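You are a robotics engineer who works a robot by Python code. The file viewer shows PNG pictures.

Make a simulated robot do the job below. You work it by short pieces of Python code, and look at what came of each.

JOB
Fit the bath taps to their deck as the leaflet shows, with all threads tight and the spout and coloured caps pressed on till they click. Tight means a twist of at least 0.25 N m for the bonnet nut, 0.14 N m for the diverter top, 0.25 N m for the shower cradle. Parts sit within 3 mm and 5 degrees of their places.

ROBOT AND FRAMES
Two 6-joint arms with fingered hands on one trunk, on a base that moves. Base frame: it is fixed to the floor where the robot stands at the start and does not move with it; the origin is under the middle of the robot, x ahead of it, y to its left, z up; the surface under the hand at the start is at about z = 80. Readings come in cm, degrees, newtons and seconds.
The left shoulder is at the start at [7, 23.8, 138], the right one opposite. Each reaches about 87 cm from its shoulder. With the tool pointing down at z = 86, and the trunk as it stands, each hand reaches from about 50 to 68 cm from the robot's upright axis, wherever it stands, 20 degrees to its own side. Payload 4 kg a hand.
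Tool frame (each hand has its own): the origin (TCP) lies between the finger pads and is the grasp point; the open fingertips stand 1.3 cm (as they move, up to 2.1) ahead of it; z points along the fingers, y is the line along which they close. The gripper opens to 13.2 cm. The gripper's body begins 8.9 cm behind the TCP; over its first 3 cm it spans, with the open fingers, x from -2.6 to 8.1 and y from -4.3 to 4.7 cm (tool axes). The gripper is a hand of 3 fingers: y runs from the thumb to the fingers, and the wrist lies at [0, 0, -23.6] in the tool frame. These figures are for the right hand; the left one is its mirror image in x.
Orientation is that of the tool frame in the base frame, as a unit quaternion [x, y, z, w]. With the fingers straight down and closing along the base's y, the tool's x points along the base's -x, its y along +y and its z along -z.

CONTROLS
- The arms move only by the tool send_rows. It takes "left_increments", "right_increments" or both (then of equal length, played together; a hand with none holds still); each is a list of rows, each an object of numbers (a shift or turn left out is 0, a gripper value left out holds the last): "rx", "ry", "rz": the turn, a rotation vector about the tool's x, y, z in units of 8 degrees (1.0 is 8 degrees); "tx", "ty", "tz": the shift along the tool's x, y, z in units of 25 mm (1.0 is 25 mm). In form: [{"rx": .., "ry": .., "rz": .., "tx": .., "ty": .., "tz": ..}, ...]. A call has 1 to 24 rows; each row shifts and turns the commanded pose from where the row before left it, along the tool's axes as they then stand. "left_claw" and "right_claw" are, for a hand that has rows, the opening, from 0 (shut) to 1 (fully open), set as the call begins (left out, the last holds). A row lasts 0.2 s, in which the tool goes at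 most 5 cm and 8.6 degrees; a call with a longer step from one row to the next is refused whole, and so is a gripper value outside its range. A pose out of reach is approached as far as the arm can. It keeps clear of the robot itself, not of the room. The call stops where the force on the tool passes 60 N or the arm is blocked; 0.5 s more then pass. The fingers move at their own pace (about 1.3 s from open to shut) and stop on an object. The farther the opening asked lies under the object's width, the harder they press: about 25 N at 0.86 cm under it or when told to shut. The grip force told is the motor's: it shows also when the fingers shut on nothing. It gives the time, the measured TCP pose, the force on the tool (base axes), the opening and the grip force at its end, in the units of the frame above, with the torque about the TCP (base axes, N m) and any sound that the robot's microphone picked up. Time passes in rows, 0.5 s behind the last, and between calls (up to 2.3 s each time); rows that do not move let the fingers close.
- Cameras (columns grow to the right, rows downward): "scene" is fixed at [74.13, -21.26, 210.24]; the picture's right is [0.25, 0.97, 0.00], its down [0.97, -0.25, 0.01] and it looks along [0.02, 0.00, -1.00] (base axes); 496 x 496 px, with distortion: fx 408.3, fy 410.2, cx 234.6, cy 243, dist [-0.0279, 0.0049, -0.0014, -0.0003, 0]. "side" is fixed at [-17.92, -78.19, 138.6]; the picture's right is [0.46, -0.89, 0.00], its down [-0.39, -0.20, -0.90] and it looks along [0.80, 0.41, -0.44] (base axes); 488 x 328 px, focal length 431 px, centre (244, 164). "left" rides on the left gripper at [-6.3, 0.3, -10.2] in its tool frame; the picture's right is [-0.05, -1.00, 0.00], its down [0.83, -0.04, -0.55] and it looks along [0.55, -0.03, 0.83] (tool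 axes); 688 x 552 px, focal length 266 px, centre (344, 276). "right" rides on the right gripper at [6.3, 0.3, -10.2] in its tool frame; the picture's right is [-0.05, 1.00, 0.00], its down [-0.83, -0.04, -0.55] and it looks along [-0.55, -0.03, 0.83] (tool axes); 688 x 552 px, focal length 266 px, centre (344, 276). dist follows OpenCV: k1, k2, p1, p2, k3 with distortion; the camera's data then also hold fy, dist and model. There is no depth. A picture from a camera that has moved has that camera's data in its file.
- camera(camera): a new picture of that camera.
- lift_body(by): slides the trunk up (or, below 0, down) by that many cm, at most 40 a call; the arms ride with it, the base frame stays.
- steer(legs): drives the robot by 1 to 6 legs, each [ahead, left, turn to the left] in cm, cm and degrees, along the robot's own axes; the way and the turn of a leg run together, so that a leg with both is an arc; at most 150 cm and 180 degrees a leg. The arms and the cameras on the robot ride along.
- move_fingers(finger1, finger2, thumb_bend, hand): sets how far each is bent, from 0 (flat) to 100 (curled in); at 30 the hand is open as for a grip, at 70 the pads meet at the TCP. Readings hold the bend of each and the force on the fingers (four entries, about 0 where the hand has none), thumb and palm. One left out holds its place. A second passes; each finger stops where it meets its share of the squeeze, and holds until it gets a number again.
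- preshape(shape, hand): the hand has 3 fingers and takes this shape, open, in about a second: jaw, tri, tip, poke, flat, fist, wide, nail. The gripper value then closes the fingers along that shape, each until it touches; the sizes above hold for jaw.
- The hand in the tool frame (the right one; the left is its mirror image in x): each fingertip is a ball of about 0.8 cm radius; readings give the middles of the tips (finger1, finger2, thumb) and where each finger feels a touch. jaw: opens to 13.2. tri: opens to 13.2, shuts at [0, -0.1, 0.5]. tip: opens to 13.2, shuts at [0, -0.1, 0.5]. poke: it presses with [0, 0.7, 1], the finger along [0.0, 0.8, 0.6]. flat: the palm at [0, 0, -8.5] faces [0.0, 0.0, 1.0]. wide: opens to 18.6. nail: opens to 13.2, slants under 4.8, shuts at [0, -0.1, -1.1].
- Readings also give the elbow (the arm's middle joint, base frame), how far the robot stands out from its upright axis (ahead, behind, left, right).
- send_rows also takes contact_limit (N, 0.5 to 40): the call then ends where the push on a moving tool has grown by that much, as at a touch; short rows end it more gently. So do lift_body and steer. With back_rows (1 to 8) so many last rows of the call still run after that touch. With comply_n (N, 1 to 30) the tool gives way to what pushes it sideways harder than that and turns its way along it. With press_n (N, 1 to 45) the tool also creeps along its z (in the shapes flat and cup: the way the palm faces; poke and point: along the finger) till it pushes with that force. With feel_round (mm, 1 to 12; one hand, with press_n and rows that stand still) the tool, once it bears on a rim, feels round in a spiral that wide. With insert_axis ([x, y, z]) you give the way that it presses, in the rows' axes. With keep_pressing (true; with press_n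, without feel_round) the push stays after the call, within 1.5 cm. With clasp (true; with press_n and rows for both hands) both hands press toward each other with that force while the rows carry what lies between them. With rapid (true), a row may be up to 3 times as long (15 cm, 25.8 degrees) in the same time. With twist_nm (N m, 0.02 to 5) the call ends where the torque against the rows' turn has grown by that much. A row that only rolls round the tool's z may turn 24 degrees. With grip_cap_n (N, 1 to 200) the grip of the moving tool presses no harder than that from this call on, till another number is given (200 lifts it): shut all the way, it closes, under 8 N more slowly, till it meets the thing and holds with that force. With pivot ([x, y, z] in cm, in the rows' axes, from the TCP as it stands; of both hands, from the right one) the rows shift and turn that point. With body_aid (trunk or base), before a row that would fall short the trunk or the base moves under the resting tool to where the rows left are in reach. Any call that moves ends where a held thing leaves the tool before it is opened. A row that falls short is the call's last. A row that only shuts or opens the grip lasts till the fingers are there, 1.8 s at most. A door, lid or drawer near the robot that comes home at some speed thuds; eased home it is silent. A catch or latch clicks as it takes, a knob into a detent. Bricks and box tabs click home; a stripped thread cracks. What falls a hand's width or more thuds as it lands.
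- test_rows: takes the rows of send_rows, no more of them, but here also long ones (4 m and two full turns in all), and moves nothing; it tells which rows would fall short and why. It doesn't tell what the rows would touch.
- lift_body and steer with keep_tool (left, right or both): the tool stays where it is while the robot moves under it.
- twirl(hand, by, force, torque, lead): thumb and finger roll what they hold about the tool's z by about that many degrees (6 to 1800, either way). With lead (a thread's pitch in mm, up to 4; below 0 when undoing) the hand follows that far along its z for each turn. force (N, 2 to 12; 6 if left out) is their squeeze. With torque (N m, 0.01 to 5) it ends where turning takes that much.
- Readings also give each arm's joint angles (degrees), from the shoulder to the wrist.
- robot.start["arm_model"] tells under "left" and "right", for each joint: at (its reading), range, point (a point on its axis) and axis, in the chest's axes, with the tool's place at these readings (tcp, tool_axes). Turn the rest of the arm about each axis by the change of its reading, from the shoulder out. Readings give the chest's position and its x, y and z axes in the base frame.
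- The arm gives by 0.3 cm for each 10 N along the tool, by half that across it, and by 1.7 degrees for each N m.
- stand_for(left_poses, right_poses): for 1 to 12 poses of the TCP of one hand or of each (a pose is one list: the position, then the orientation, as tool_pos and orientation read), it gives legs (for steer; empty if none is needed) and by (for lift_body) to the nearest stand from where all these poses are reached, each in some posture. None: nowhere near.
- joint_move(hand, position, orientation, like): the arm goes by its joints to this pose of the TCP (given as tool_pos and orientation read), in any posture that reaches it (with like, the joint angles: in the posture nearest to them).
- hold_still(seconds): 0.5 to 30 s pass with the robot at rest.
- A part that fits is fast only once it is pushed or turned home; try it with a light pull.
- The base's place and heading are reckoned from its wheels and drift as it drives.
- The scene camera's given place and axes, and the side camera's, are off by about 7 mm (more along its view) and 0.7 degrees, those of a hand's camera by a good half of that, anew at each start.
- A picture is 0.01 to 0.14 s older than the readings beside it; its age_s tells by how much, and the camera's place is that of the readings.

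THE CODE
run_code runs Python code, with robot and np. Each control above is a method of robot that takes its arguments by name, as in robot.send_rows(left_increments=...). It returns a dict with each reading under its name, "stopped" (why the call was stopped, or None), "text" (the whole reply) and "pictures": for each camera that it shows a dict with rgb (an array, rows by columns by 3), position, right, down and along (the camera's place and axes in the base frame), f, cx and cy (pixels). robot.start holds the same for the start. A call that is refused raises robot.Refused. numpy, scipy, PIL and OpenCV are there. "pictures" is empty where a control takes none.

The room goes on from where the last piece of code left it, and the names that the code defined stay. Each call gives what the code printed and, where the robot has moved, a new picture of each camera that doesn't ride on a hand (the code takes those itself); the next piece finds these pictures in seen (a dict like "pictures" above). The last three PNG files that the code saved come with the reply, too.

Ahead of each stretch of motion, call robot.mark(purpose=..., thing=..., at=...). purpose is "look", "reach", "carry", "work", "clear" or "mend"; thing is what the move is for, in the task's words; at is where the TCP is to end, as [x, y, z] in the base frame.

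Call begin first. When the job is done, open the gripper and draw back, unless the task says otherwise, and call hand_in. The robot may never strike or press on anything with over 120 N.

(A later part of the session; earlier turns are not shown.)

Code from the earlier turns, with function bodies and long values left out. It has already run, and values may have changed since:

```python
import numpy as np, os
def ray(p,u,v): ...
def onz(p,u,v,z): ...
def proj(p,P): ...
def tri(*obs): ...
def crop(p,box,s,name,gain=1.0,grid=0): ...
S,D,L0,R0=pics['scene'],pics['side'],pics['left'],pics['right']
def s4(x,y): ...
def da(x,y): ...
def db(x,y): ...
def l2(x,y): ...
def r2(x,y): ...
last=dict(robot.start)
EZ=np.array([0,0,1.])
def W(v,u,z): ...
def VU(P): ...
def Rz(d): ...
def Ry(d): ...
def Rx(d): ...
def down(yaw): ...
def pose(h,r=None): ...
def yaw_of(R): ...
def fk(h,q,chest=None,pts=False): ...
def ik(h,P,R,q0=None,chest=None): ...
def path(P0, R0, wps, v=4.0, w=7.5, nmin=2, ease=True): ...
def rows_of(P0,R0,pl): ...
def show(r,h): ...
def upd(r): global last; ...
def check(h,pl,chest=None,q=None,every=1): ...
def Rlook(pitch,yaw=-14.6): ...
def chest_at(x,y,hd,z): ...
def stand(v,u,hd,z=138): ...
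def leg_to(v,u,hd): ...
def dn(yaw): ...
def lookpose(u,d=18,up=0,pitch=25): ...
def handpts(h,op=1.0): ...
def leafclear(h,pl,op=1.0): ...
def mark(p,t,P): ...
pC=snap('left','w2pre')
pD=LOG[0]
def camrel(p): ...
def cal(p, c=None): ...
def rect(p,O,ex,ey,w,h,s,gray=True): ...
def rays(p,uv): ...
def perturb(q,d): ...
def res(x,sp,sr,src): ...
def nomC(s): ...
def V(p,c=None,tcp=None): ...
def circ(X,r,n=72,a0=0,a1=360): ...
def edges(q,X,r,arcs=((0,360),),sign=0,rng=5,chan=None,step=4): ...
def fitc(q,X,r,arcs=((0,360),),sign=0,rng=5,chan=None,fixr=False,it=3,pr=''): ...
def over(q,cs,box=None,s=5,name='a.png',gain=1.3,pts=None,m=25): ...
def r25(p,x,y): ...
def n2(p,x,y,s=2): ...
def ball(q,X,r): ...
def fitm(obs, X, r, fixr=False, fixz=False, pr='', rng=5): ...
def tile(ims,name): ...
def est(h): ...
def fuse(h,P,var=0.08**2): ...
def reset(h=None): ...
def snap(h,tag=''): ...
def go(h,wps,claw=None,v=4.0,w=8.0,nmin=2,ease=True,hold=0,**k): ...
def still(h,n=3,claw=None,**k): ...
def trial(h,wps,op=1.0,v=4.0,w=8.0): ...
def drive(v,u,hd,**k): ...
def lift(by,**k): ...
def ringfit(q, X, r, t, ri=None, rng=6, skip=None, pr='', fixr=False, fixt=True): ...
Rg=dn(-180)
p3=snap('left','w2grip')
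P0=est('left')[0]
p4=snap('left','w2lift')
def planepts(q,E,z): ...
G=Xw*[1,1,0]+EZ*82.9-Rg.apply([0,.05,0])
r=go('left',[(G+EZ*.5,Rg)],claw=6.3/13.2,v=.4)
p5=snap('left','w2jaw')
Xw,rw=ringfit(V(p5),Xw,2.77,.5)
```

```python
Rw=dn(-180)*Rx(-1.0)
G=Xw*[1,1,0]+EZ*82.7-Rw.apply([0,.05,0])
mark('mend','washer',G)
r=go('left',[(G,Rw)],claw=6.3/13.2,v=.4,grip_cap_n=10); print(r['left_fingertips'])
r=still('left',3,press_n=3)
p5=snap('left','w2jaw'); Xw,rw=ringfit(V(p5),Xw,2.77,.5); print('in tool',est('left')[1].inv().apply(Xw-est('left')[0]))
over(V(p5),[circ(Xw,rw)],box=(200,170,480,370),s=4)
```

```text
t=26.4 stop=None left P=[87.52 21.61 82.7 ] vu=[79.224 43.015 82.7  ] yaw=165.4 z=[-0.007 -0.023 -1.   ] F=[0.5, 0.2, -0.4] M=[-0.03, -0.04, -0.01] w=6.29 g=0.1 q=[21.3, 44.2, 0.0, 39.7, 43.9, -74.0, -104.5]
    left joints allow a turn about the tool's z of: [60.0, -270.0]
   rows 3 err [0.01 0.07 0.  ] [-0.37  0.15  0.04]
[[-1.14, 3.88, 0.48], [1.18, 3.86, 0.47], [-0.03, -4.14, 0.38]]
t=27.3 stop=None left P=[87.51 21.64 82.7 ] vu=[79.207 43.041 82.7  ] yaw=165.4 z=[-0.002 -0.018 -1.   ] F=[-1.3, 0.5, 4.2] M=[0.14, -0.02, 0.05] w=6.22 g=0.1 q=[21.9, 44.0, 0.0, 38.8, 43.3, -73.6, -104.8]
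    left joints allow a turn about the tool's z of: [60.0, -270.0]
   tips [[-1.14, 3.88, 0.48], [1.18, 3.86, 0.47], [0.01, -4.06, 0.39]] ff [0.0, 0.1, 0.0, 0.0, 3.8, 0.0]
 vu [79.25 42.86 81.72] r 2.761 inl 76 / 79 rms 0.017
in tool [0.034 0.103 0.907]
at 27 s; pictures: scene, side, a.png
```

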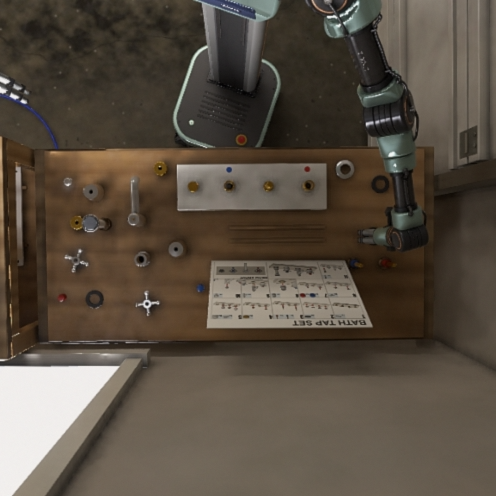

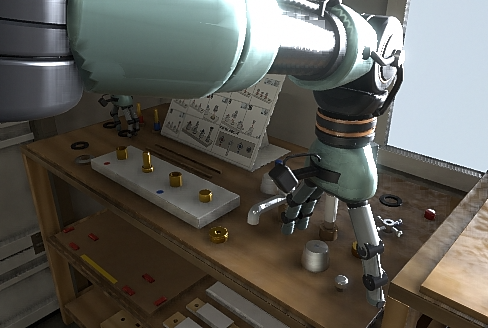

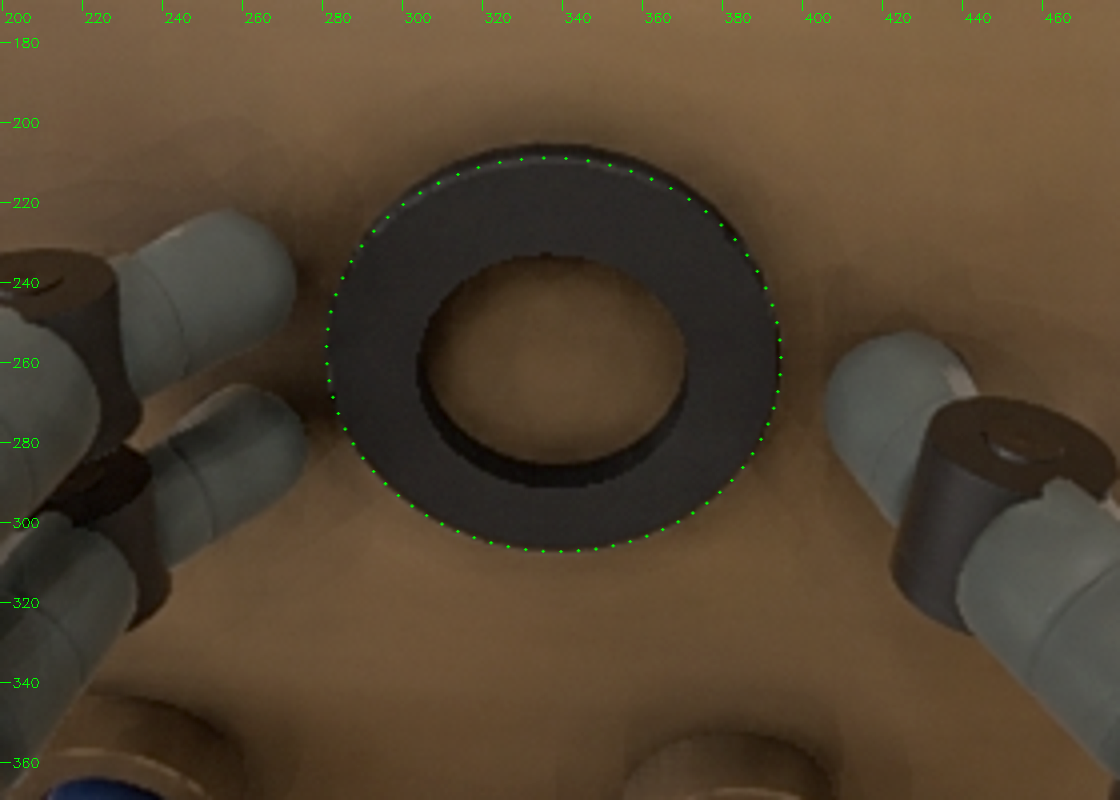

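```python
def touch(h): print('   ',[l for l in last['text'].split('\n') if l.startswith(h+'_touch')])
r=still('left',3,claw=4.7/13.2,press_n=4,grip_cap_n=10); touch('left')
p3=snap('left','w2grip'); X,r_=ringfit(V(p3),Xw,2.77,.5); print('in tool',est('left')[1].inv().apply(X-est('left')[0]))
over(V(p3),[circ(X,r_)],box=(200,170,480,370),s=4)
```

```text
t=29.0 stop=None left P=[87.55 21.6  82.72] vu=[79.256 43.013 82.72 ] yaw=165.3 z=[-0.002 -0.018 -1.   ] F=[0.8, 0.7, 4.7] M=[0.12, -0.03, -0.05] w=4.71 g=1.4 q=[21.9, 44.0, 0.0, 38.9, 43.3, -73.6, -104.8]
    left joints allow a turn about the tool's z of: [60.0, -270.0]
   tips [[-1.24, 2.98, 0.52], [1.17, 2.98, 0.51], [-0.01, -3.47, 0.4]] ff [1.1, 0.9, 0.0, 0.0, 5.5, 0.0]
    ['left_touch: [[-0.98, 2.39, 0.88], [1.03, 2.46, 0.87], [0.03, -3.21, 0.9]]']
 vu [79.24 43.02 81.72] r 2.762 inl 70 / 77 rms 0.012
in tool [-0.02  -0.084  0.924]
at 29 s; pictures: scene, side, a.png
```

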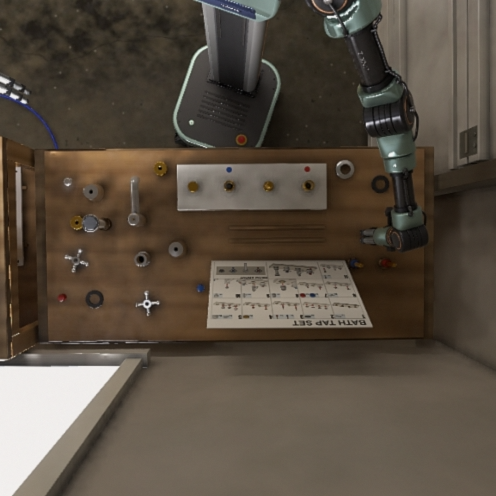

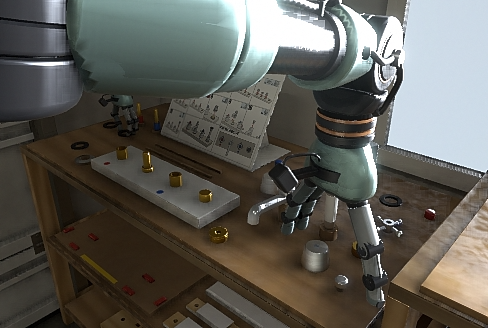

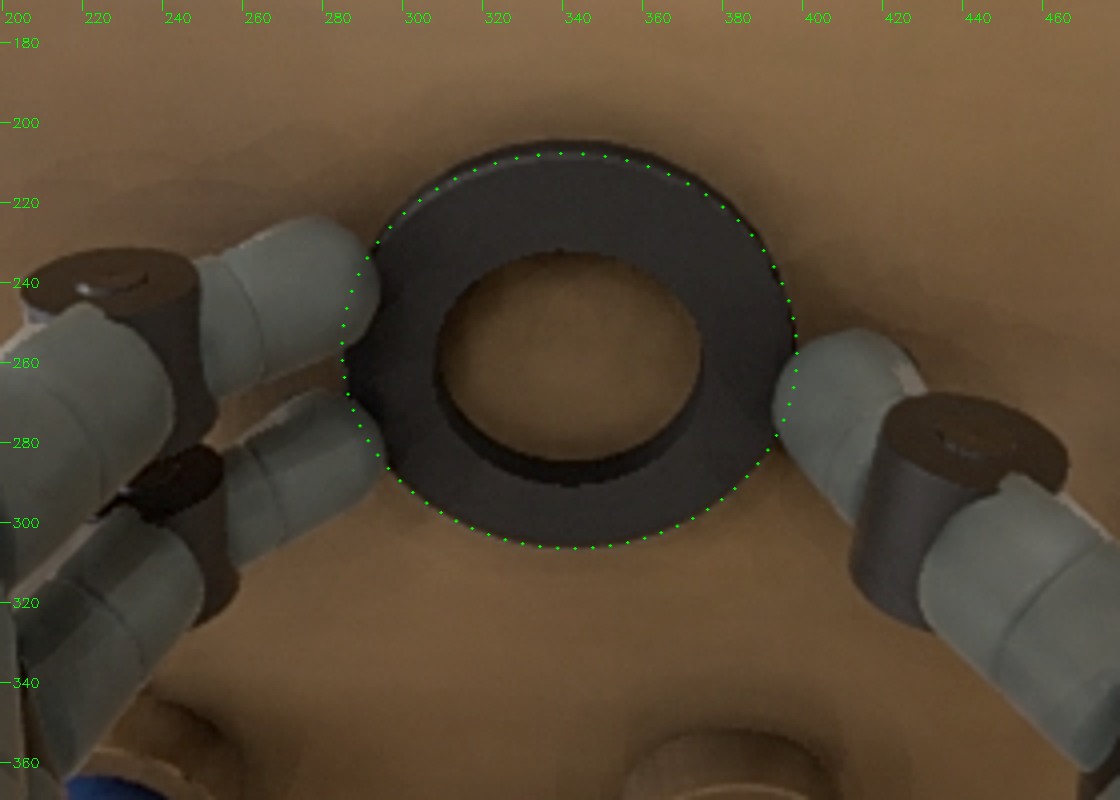

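```python
r=still('left',3,claw=4.35/13.2,press_n=5,grip_cap_n=8); touch('left')
if r['left_finger_force']>3 and r['left_gripper_width']>4.4:
    P0,R0_=est('left'); mark('carry','washer',P0+EZ*2.4)
    go('left',[(P0+EZ*2.4,R0_)],v=.8,ease=False); print(last['left_fingertips'],last['left_finger forces']); touch('left')
p4=snap('left','w2lift')
crop(p4,(200,170,480,370),4,'a.png',1.3,20)
```

```text
t=29.8 stop=None left P=[87.56 21.64 82.72] vu=[79.255 43.054 82.72 ] yaw=165.3 z=[-0.002 -0.016 -1.   ] F=[0.4, -0.7, 5.1] M=[0.11, -0.07, 0.01] w=4.63 g=5.1 q=[21.9, 44.0, 0.0, 38.8, 43.3, -73.5, -104.8]
    left joints allow a turn about the tool's z of: [60.0, -270.0]
   tips [[-1.2, 2.94, 0.47], [1.17, 2.98, 0.51], [-0.01, -3.47, 0.4]] ff [2.4, 2.1, 0.1, 0.0, 6.9, 0.0]
    ['left_touch: [[-0.99, 2.52, 0.93], [0.98, 2.47, 0.86], [-0.11, -3.19, 0.99]]']
t=31.0 stop=stopped in row 4 (left hand): the held thing left the tool; the commanded pose is now the measured one left P=[87.56 21.71 83.73] vu=[79.238 43.122 83.73 ] yaw=165.4 z=[-0.007 -0.019 -1.   ] F=[-0.4, -0.8, 1.0] M=[-0.01, -0.02, 0.01] w=4.31 g=0.0 q=[19.7, 45.4, 0.0, 43.2, 45.1, -75.7, -102.9]
    left joints allow a turn about the tool's z of: [70.0, -270.0] | stopped in row 4 (left hand): the held thing left the tool; the commanded pose is now the measured one
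   rows 4 err [ 0.    0.07 -1.39] [-0.2   0.26  0.11]
[[-1.2, 2.94, 0.47], [1.17, 2.98, 0.51], [-0.03, -3.08, 0.46]] [0.0, 0.0, 0.0, 0.0, 0.0, 0.0]
    []
at 31 s; pictures: scene, side, a.png
```

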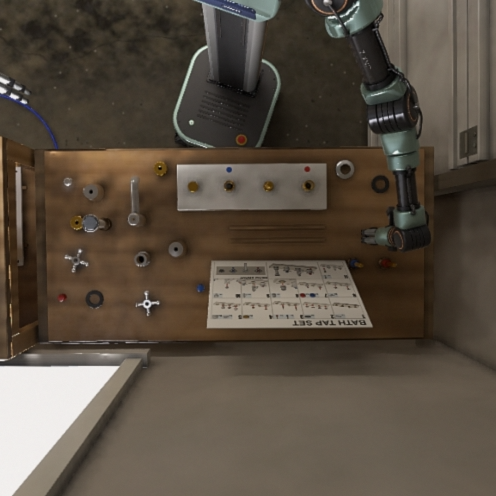

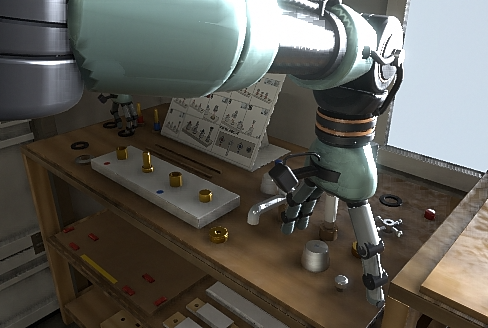

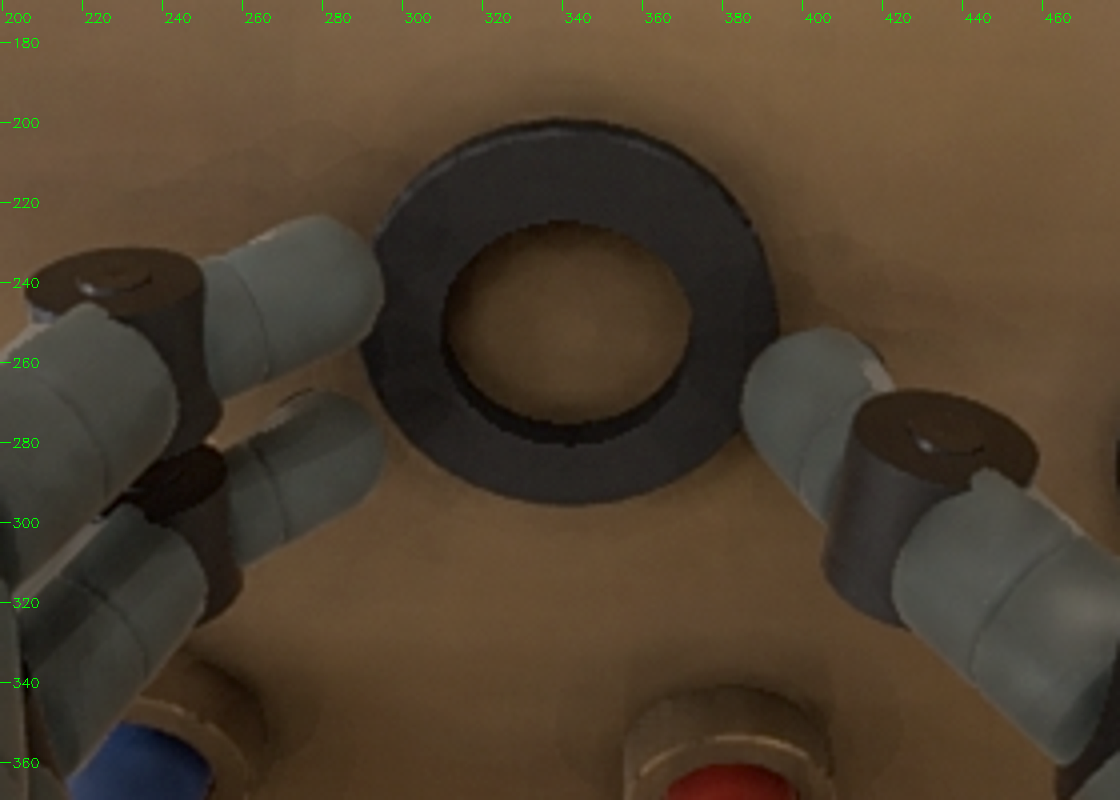

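```python
Xw,rw=ringfit(V(p4),W(79.2,42.9,81.8),2.76,.5,skip=[(-80,30),(80,20)],fixr=True)
G=Xw*[1,1,0]+EZ*83.3
mark('mend','washer',G)
r=upd(robot.preshape(shape='nail',hand='left')); print(r['left_fingertips'],r['left_gripper_width'])
r=go('left',[(G,Rg)],claw=5.6/13.2,v=.3,nmin=4,grip_cap_n=10); print(r['left_fingertips'],r['left_bend'])
p5=snap('left','w2nail'); Xw,rw=ringfit(V(p5),Xw,2.76,.5); print('in tool',est('left')[1].inv().apply(Xw-est('left')[0]))
over(V(p5),[circ(Xw,rw)],box=(190,170,490,370),s=5)
```

```text
vu [79.3  43.02 81.8 ] r 2.76 inl 61 / 65 rms 0.012
[[-1.16, 7.28, 0.64], [1.27, 7.28, 0.6], [-0.08, -7.28, 0.5]] 12.45
t=33.2 stop=None left P=[87.66 21.51 83.16] vu=[79.385 42.953 83.16 ] yaw=165.4 z=[-0.004 -0.001 -1.   ] F=[0.2, -0.3, 0.4] M=[-0.02, 0.01, 0.03] w=6.82 g=0.1 q=[20.6, 44.4, 0.0, 42.0, 42.8, -74.9, -102.7]
    left joints allow a turn about the tool's z of: [70.0, -270.0]
   rows 4 err [ 0.06 -0.08 -0.14] [-0.08  0.24  0.04]
[[-1.22, 3.74, -0.39], [1.17, 3.72, -0.41], [-0.07, -4.61, 0.27]] [54.0, 54.0, 46.0]
 vu [79.24 43.01 81.8 ] r 2.751 inl 79 / 82 rms 0.015
in tool [-0.09  -0.05   1.438]
at 33 s; pictures: scene, side, a.png
```

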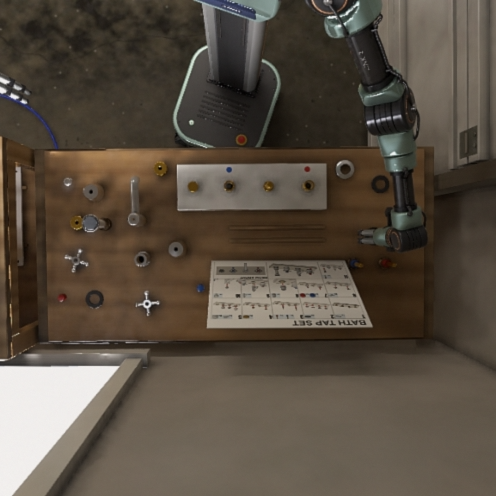

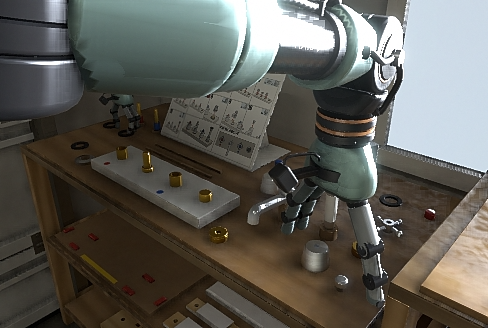

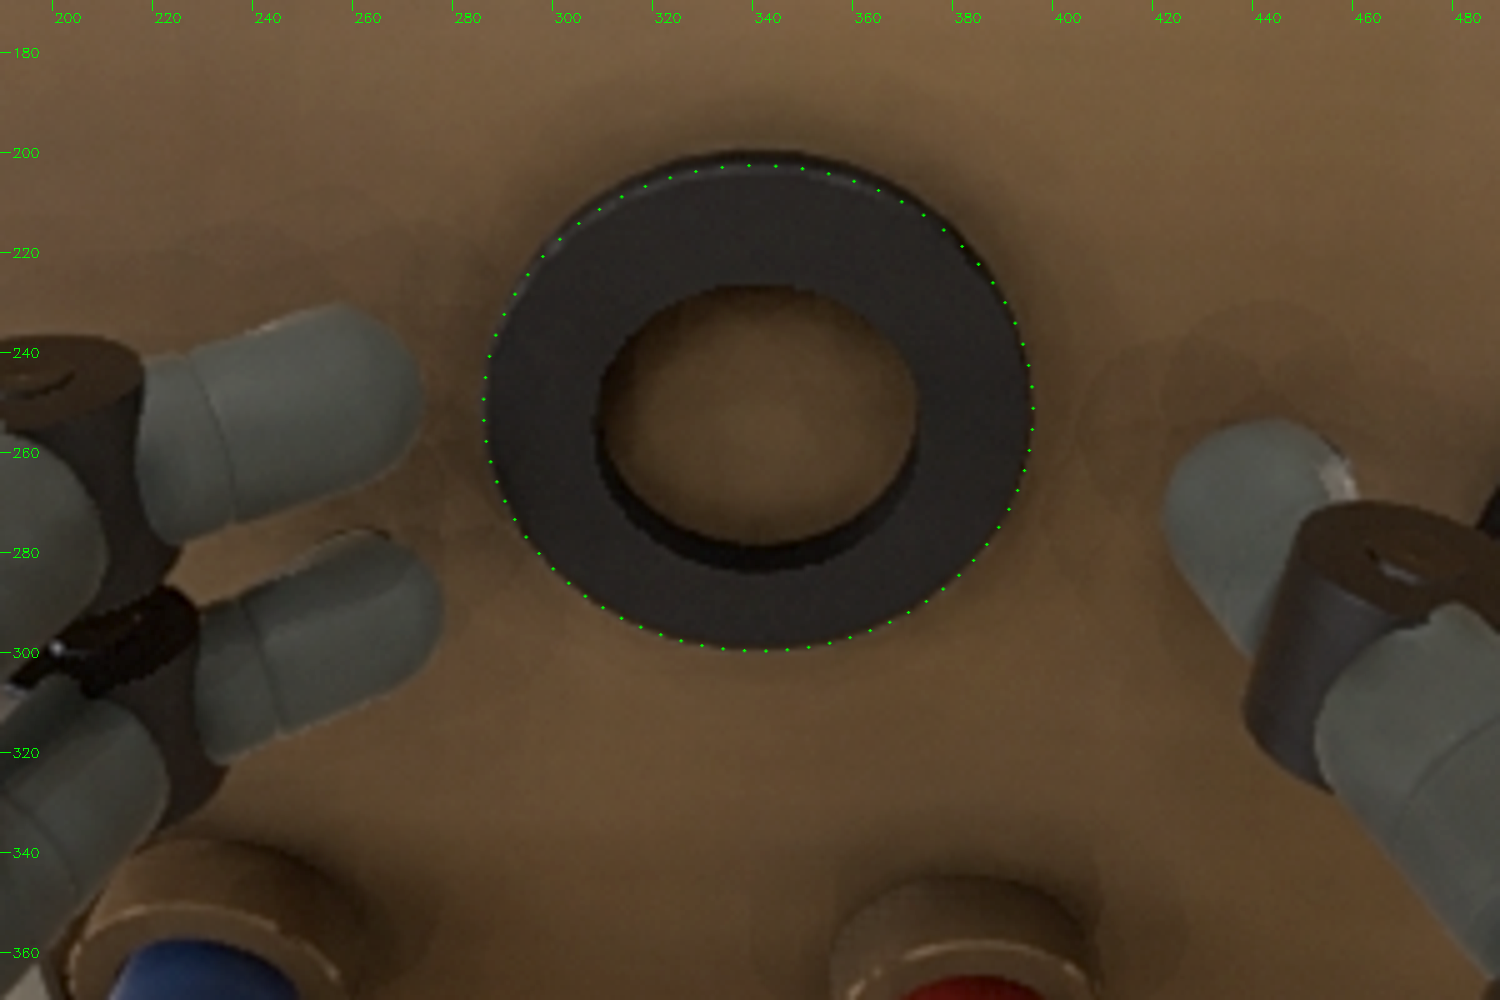

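```python
r=upd(robot.hold_still(seconds=0.5)); show(r,'left'); print(r['left_fingertips'],r['left_bend'])
p5=snap('left','w2nail')
crop(p5,(190,170,490,370),5,'a.png',1.5,20)
```

```text
t=33.8 stop=None left P=[87.66 21.53 83.17] vu=[79.38  42.973 83.17 ] yaw=165.4 z=[-0.004 -0.001 -1.   ] F=[0.4, 0.0, 0.7] M=[0.0, 0.02, 0.0] w=5.72 g=0.2 q=[20.5, 44.4, 0.0, 42.0, 42.8, -74.9, -102.7]
[[-1.13, 3.55, -0.52], [1.2, 3.53, -0.47], [-0.02, -3.74, -0.29]] [56.0, 56.0, 42.0]
at 34 s; pictures: scene, side, a.png
```

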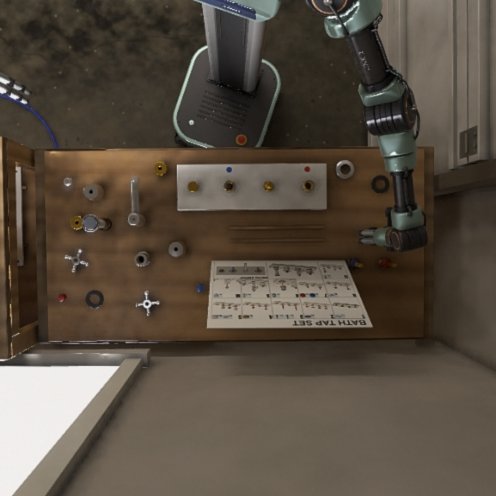

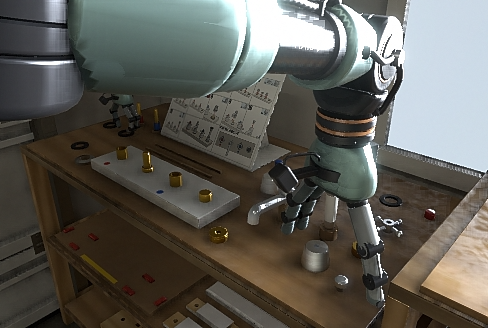

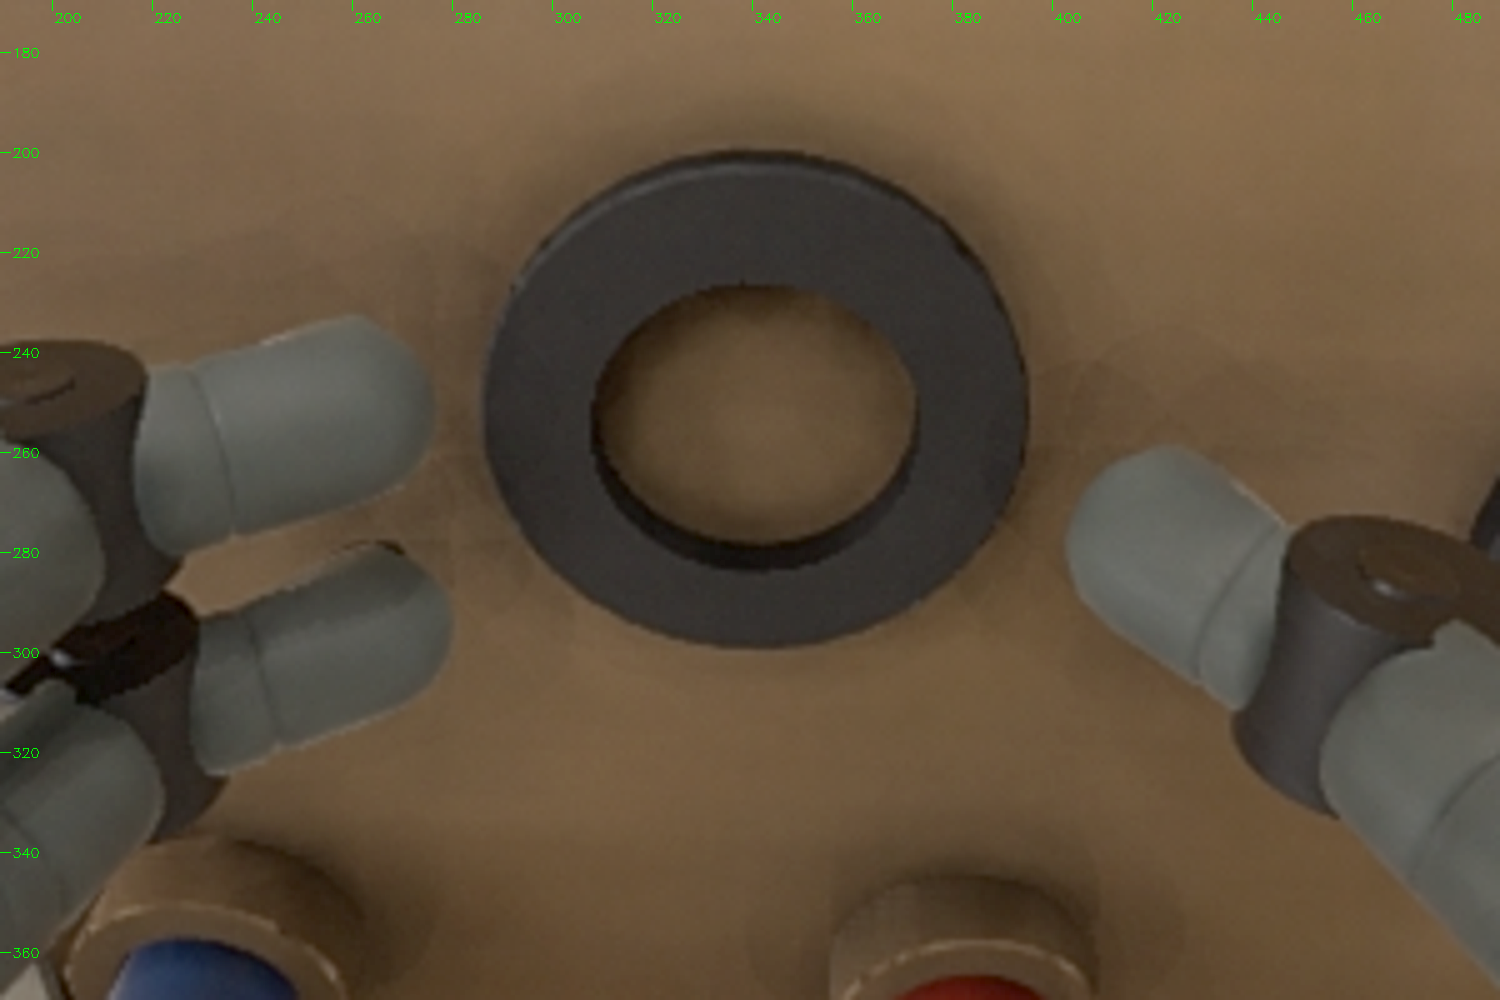

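```python
G=Xw*[1,1,0]+EZ*81.9-Rg.apply([0,0,0])
mark('mend','washer',G)
r=go('left',[(G+EZ*.6,Rg),(G,Rg)],claw=5.25/13.2,v=.3); print(r['left_fingertips'],r['left_bend']); touch('left')
r=still('left',8,press_n=3); touch('left')
p5=snap('left','w2nail'); Xw,rw=ringfit(V(p5),Xw,2.76,.5); print('in tool',est('left')[1].inv().apply(Xw-est('left')[0]))
over(V(p5),[circ(Xw,rw)],box=(190,170,490,370),s=5)
```

```text
t=35.3 stop=None left P=[87.32 21.84 81.98] vu=[78.973 43.187 81.98 ] yaw=165.4 z=[ 0.002 -0.002 -1.   ] F=[0.1, 0.3, -0.2] M=[-0.02, 0.02, -0.02] w=5.18 g=0.0 q=[21.4, 43.4, 0.0, 38.8, 42.3, -72.4, -104.3]
    left joints allow a turn about the tool's z of: [60.0, -270.0]
   rows 6 err [-0.22  0.24  0.08] [-0.13 -0.1   0.04]
[[-1.22, 3.48, -0.75], [1.14, 3.4, -0.78], [0.02, -3.49, -0.88]] [57.0, 57.0, 42.0]
    []
t=37.4 stop=None left P=[87.46 21.7  81.24] vu=[79.143 43.087 81.24 ] yaw=165.4 z=[ 0.004 -0.002 -1.   ] F=[-2.2, -0.8, 4.9] M=[-0.17, 0.03, -0.05] w=5.24 g=0.1 q=[23.2, 42.6, 0.0, 35.5, 41.4, -70.9, -105.8]
    left joints allow a turn about the tool's z of: [60.0, -270.0]
   tips [[-1.18, 3.43, -0.75], [1.14, 3.4, -0.78], [0.02, -3.49, -0.88]] ff [2.5, 2.2, 0.0, 0.0, 0.4, 0.0]
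    ['left_touch: [[-1.35, 3.15, 0.09], [0.98, 3.1, 0.06], [-0.23, -3.02, -0.09]]']
 vu [79.2  42.98 81.8 ] r 2.734 inl 77 / 82 rms 0.01
in tool [ 0.025  0.046 -0.547]
at 37 s; pictures: scene, side, a.png
```

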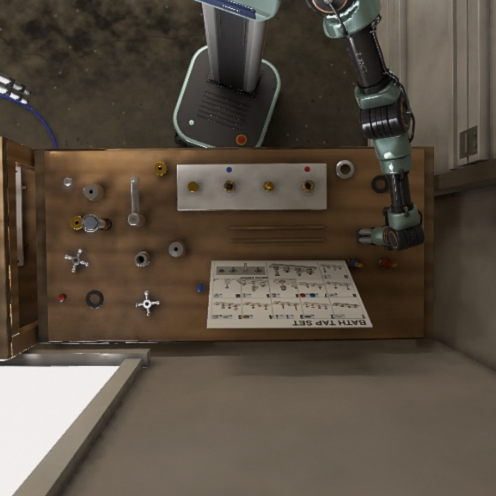

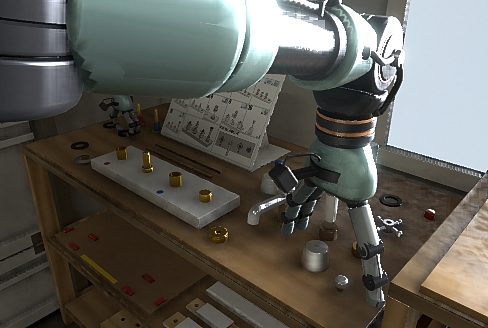

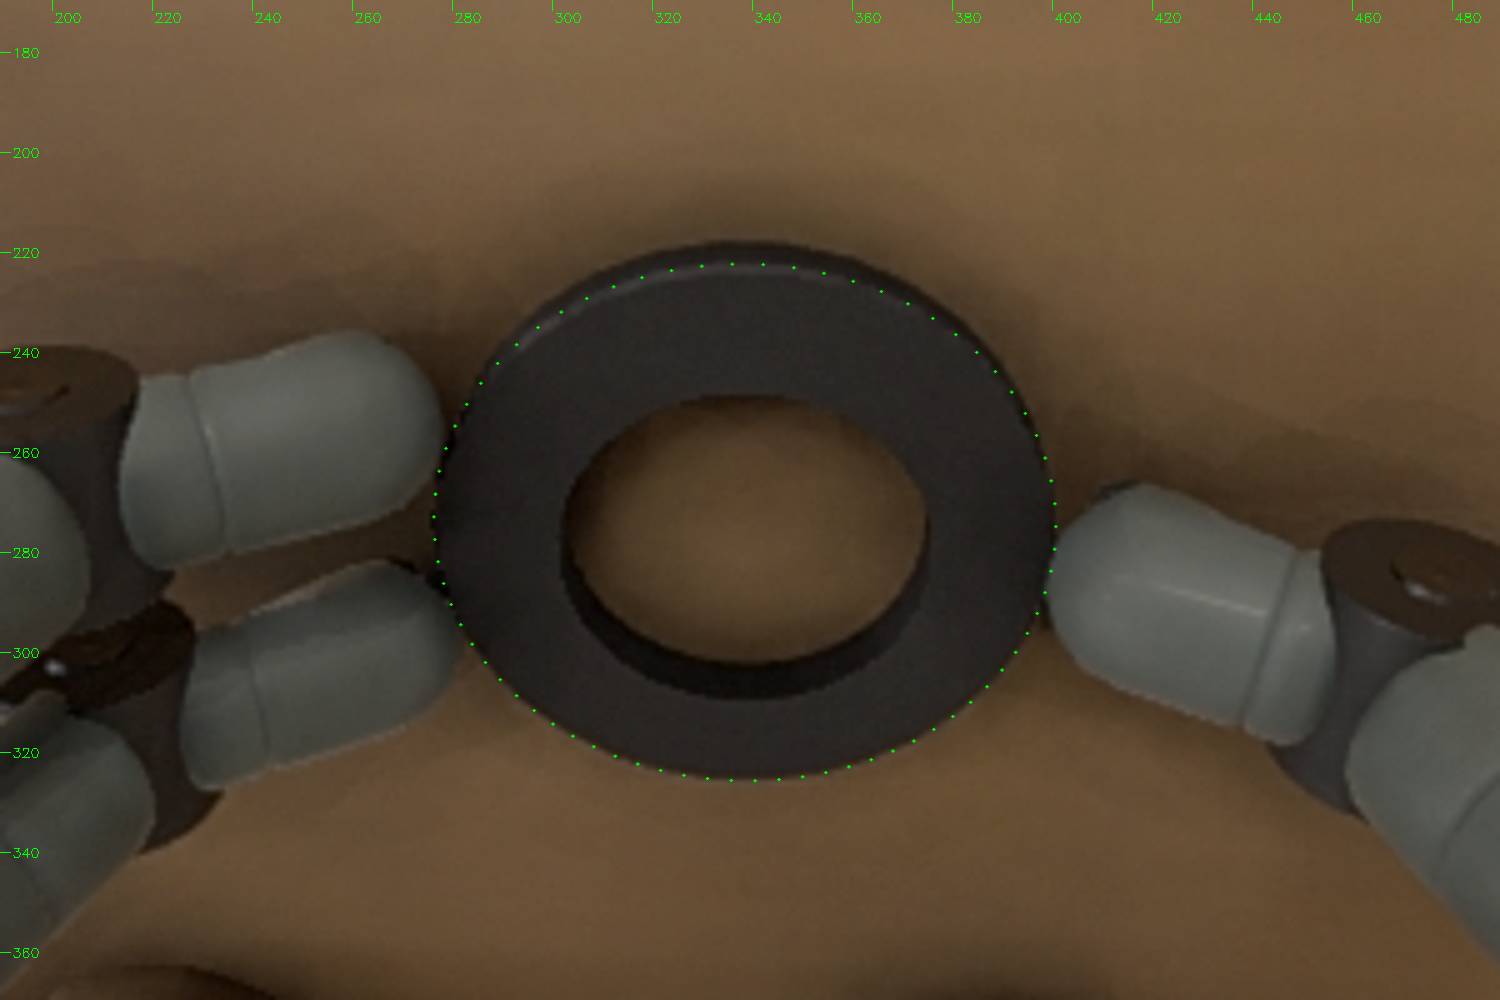

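```python
r=still('left',5,claw=4.2/13.2,press_n=5,grip_cap_n=5); touch('left')
p5=snap('left','w2nail')
crop(p5,(190,170,490,370),5,'a.png',1.5,20)
```

```text
t=38.6 stop=None left P=[87.52 21.69 80.95] vu=[79.204 43.092 80.95 ] yaw=165.4 z=[ 0.004 -0.002 -1.   ] F=[-1.1, 0.6, 4.2] M=[-0.04, 0.02, -0.01] w=4.98 g=4.8 q=[23.8, 42.4, 0.0, 34.4, 41.0, -70.4, -106.3]
    left joints allow a turn about the tool's z of: [60.0, -270.0]
   tips [[-1.23, 3.18, -1.06], [1.19, 3.24, -1.03], [0.01, -3.3, -1.12]] ff [2.0, 3.1, 0.0, 0.0, 4.5, 0.1]
    ['left_touch: [[-1.14, 2.6, -0.67], [0.97, 2.67, -0.46], [0.06, -2.63, -0.7]]']
at 39 s; pictures: scene, side, a.png
```

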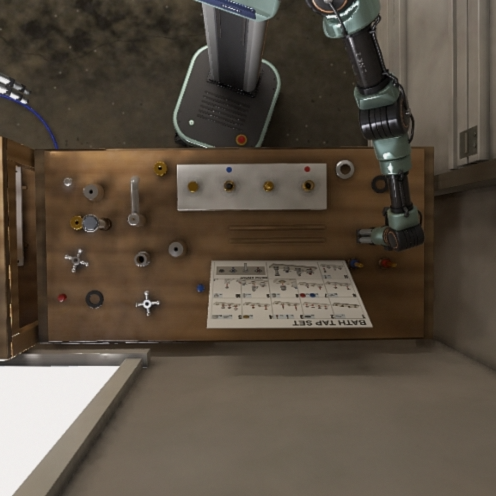

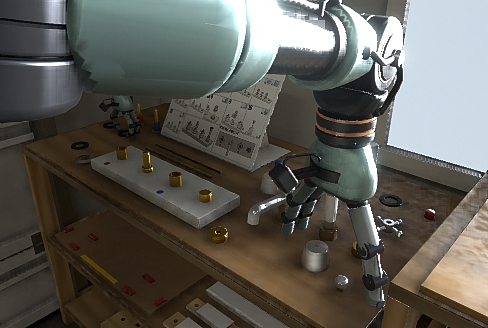

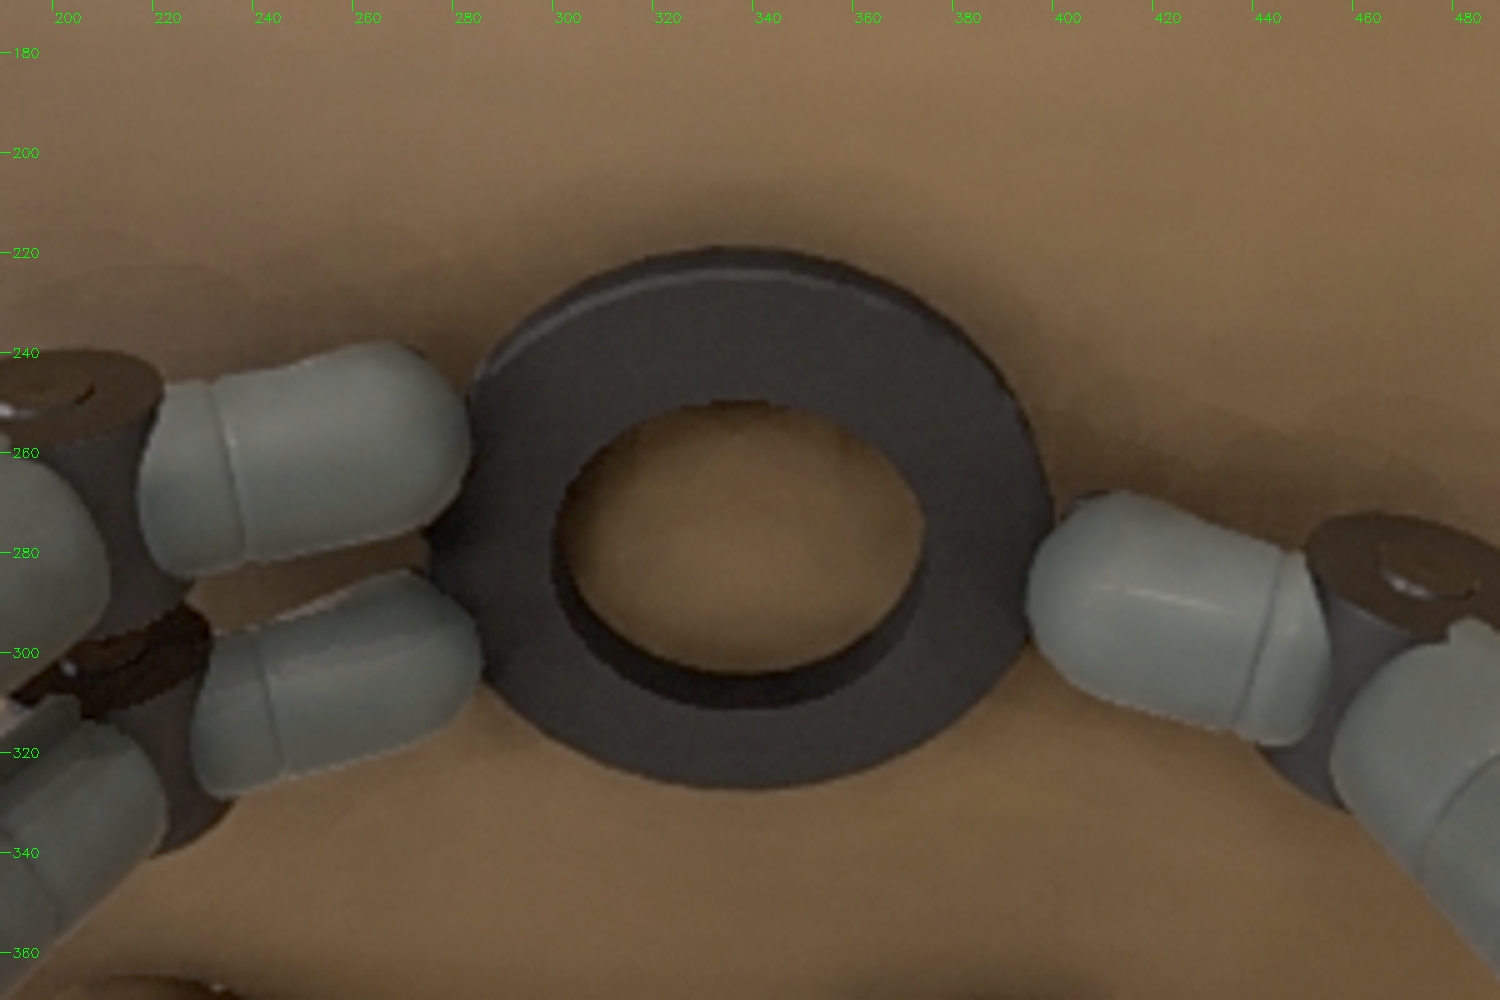

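```python
P0,R0_=est('left'); mark('carry','washer',P0+EZ*1.6)
go('left',[(P0+EZ*1.6,R0_)],v=.4,ease=True); print(last['left_fingertips'],last['left_finger forces']); touch('left')
p4=snap('left','w2lift')
crop(p4,(190,170,490,370),4,'a.png',1.5,20)
```

```text
t=40.1 stop=None left P=[87.44 21.72 82.54] vu=[79.119 43.101 82.54 ] yaw=165.4 z=[ 0.002 -0.    -1.   ] F=[-0.1, 0.1, 0.2] M=[0.02, 0.0, 0.03] w=4.99 g=5.1 q=[20.3, 44.1, 0.0, 41.1, 43.0, -73.5, -103.2]
    left joints allow a turn about the tool's z of: [70.0, -270.0]
   rows 6 err [-0.05  0.05 -0.05] [0.13 0.1  0.  ]
[[-1.23, 3.18, -1.06], [1.19, 3.24, -1.03], [0.01, -3.3, -1.12]] [1.1, 1.5, 0.0, 0.1, 2.3, 0.0]
    ['left_touch: [[-0.98, 2.57, -0.68], [0.9, 2.79, -0.54], [-0.02, -2.73, -0.62]]']
at 40 s; pictures: scene, side, a.png
```

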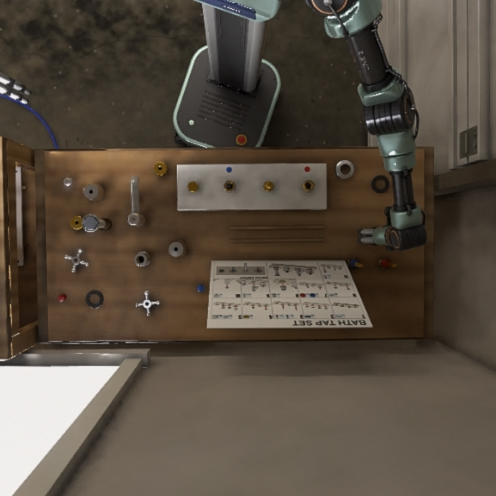

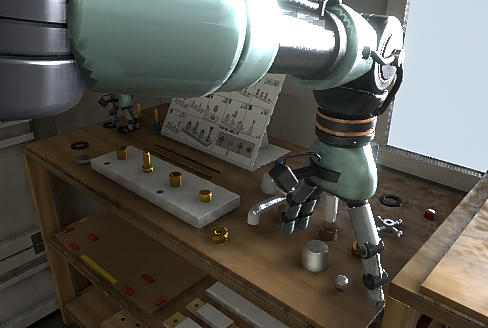

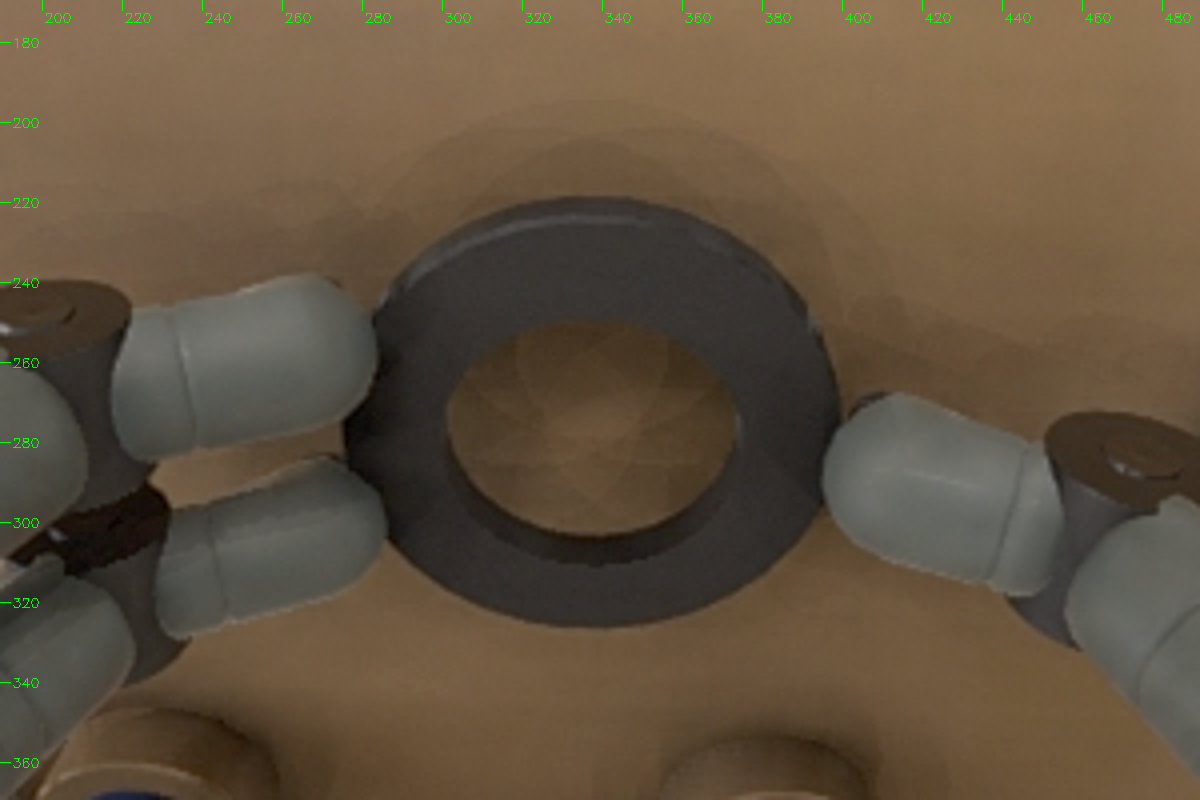

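```python
ZT=81.2
q=V(pC); b=onz(q,196.5,64.5,ZT); o,d=ray(q,168,57); t=((b-o)[:2]@d[:2])/(d[:2]@d[:2]); print('deck corner',VU(b),VU(o+d*t))
q=V(pD)
for nm,(x,y,z) in dict(blue=(457,498,84),cold=(435,482,86.8),shower=(542,451,85.8),cFR=(575,371,84),cNR=(599,481,84)).items(): print(nm,VU(onz(q,x/1.5-.5,y/1.5-.5,z)))
q=V(L0)
for nm,(x,y,z) in dict(blue=(1062,490,84),cold=(1154,432,86.8),shower=(1282,478,85.8),hot=(767,292,86.8),red=(727,379,84),FL=(700,85,84),NR=(1228,568,84)).items(): print('L0',nm,VU(onz(q,x/2-.5,y/2-.5,z)))
```

```text
deck corner [70.606 27.261 81.2  ] [70.58  27.265 84.246]
blue [57.846 -2.233 84.   ]
cold [63.111 -2.259 86.8  ]
shower [ 63.16  -13.448  85.8  ]
cFR [ 69.927 -18.379  84.   ]
cNR [ 55.904 -18.164  84.   ]
L0 blue [58.266 -2.224 84.   ]
L0 cold [63.68  -2.257 86.8  ]
L0 shower [ 63.697 -13.242  85.8  ]
L0 hot [63.507 21.954 86.8  ]
L0 red [58.164 21.936 84.   ]
L0 FL [70.356 27.803 84.   ]
L0 NR [ 56.75  -18.323  84.   ]
at 40 s; pictures: none, as the robot has not moved
```

```python
ZD=84.25
G=W(63.6,21.7,89.5); mark('carry','washer',W(63.6,21.7,84.2))
wps=[(W(76.5,39.5,87.5),Rg),(G,Rg)]
if trial('left',wps,.4,v=2.2):
    go('left',wps,v=2.2); touch('left')
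    p6=snap('left','hot hover'); crop(p6,(0,0,688,552),2,'a.png',1.3,50)
```

```text
rows 15 leaflet clearance 6.6 every row is in reach
t=43.6 stop=stopped in row 15 (left hand): the held thing left the tool; the commanded pose is now the measured one left P=[68.29  5.76 89.35] vu=[64.621 22.822 89.35 ] yaw=165.4 z=[-0.002  0.002 -1.   ] F=[-0.1, 0.8, -0.2] M=[-0.02, 0.02, 0.0] w=4.16 g=0.1 q=[-15.1, 44.6, 0.0, 111.8, 42.7, -90.9, -55.0]
    left joints allow a turn about the tool's z of: [110.0, -220.0] | stopped in row 15 (left hand): the held thing left the tool; the commanded pose is now the measured one
   rows 15 err [ 1.27  0.83 -0.15] [0.13 0.1  0.04]
    []
at 44 s; pictures: scene, side, a.png
```

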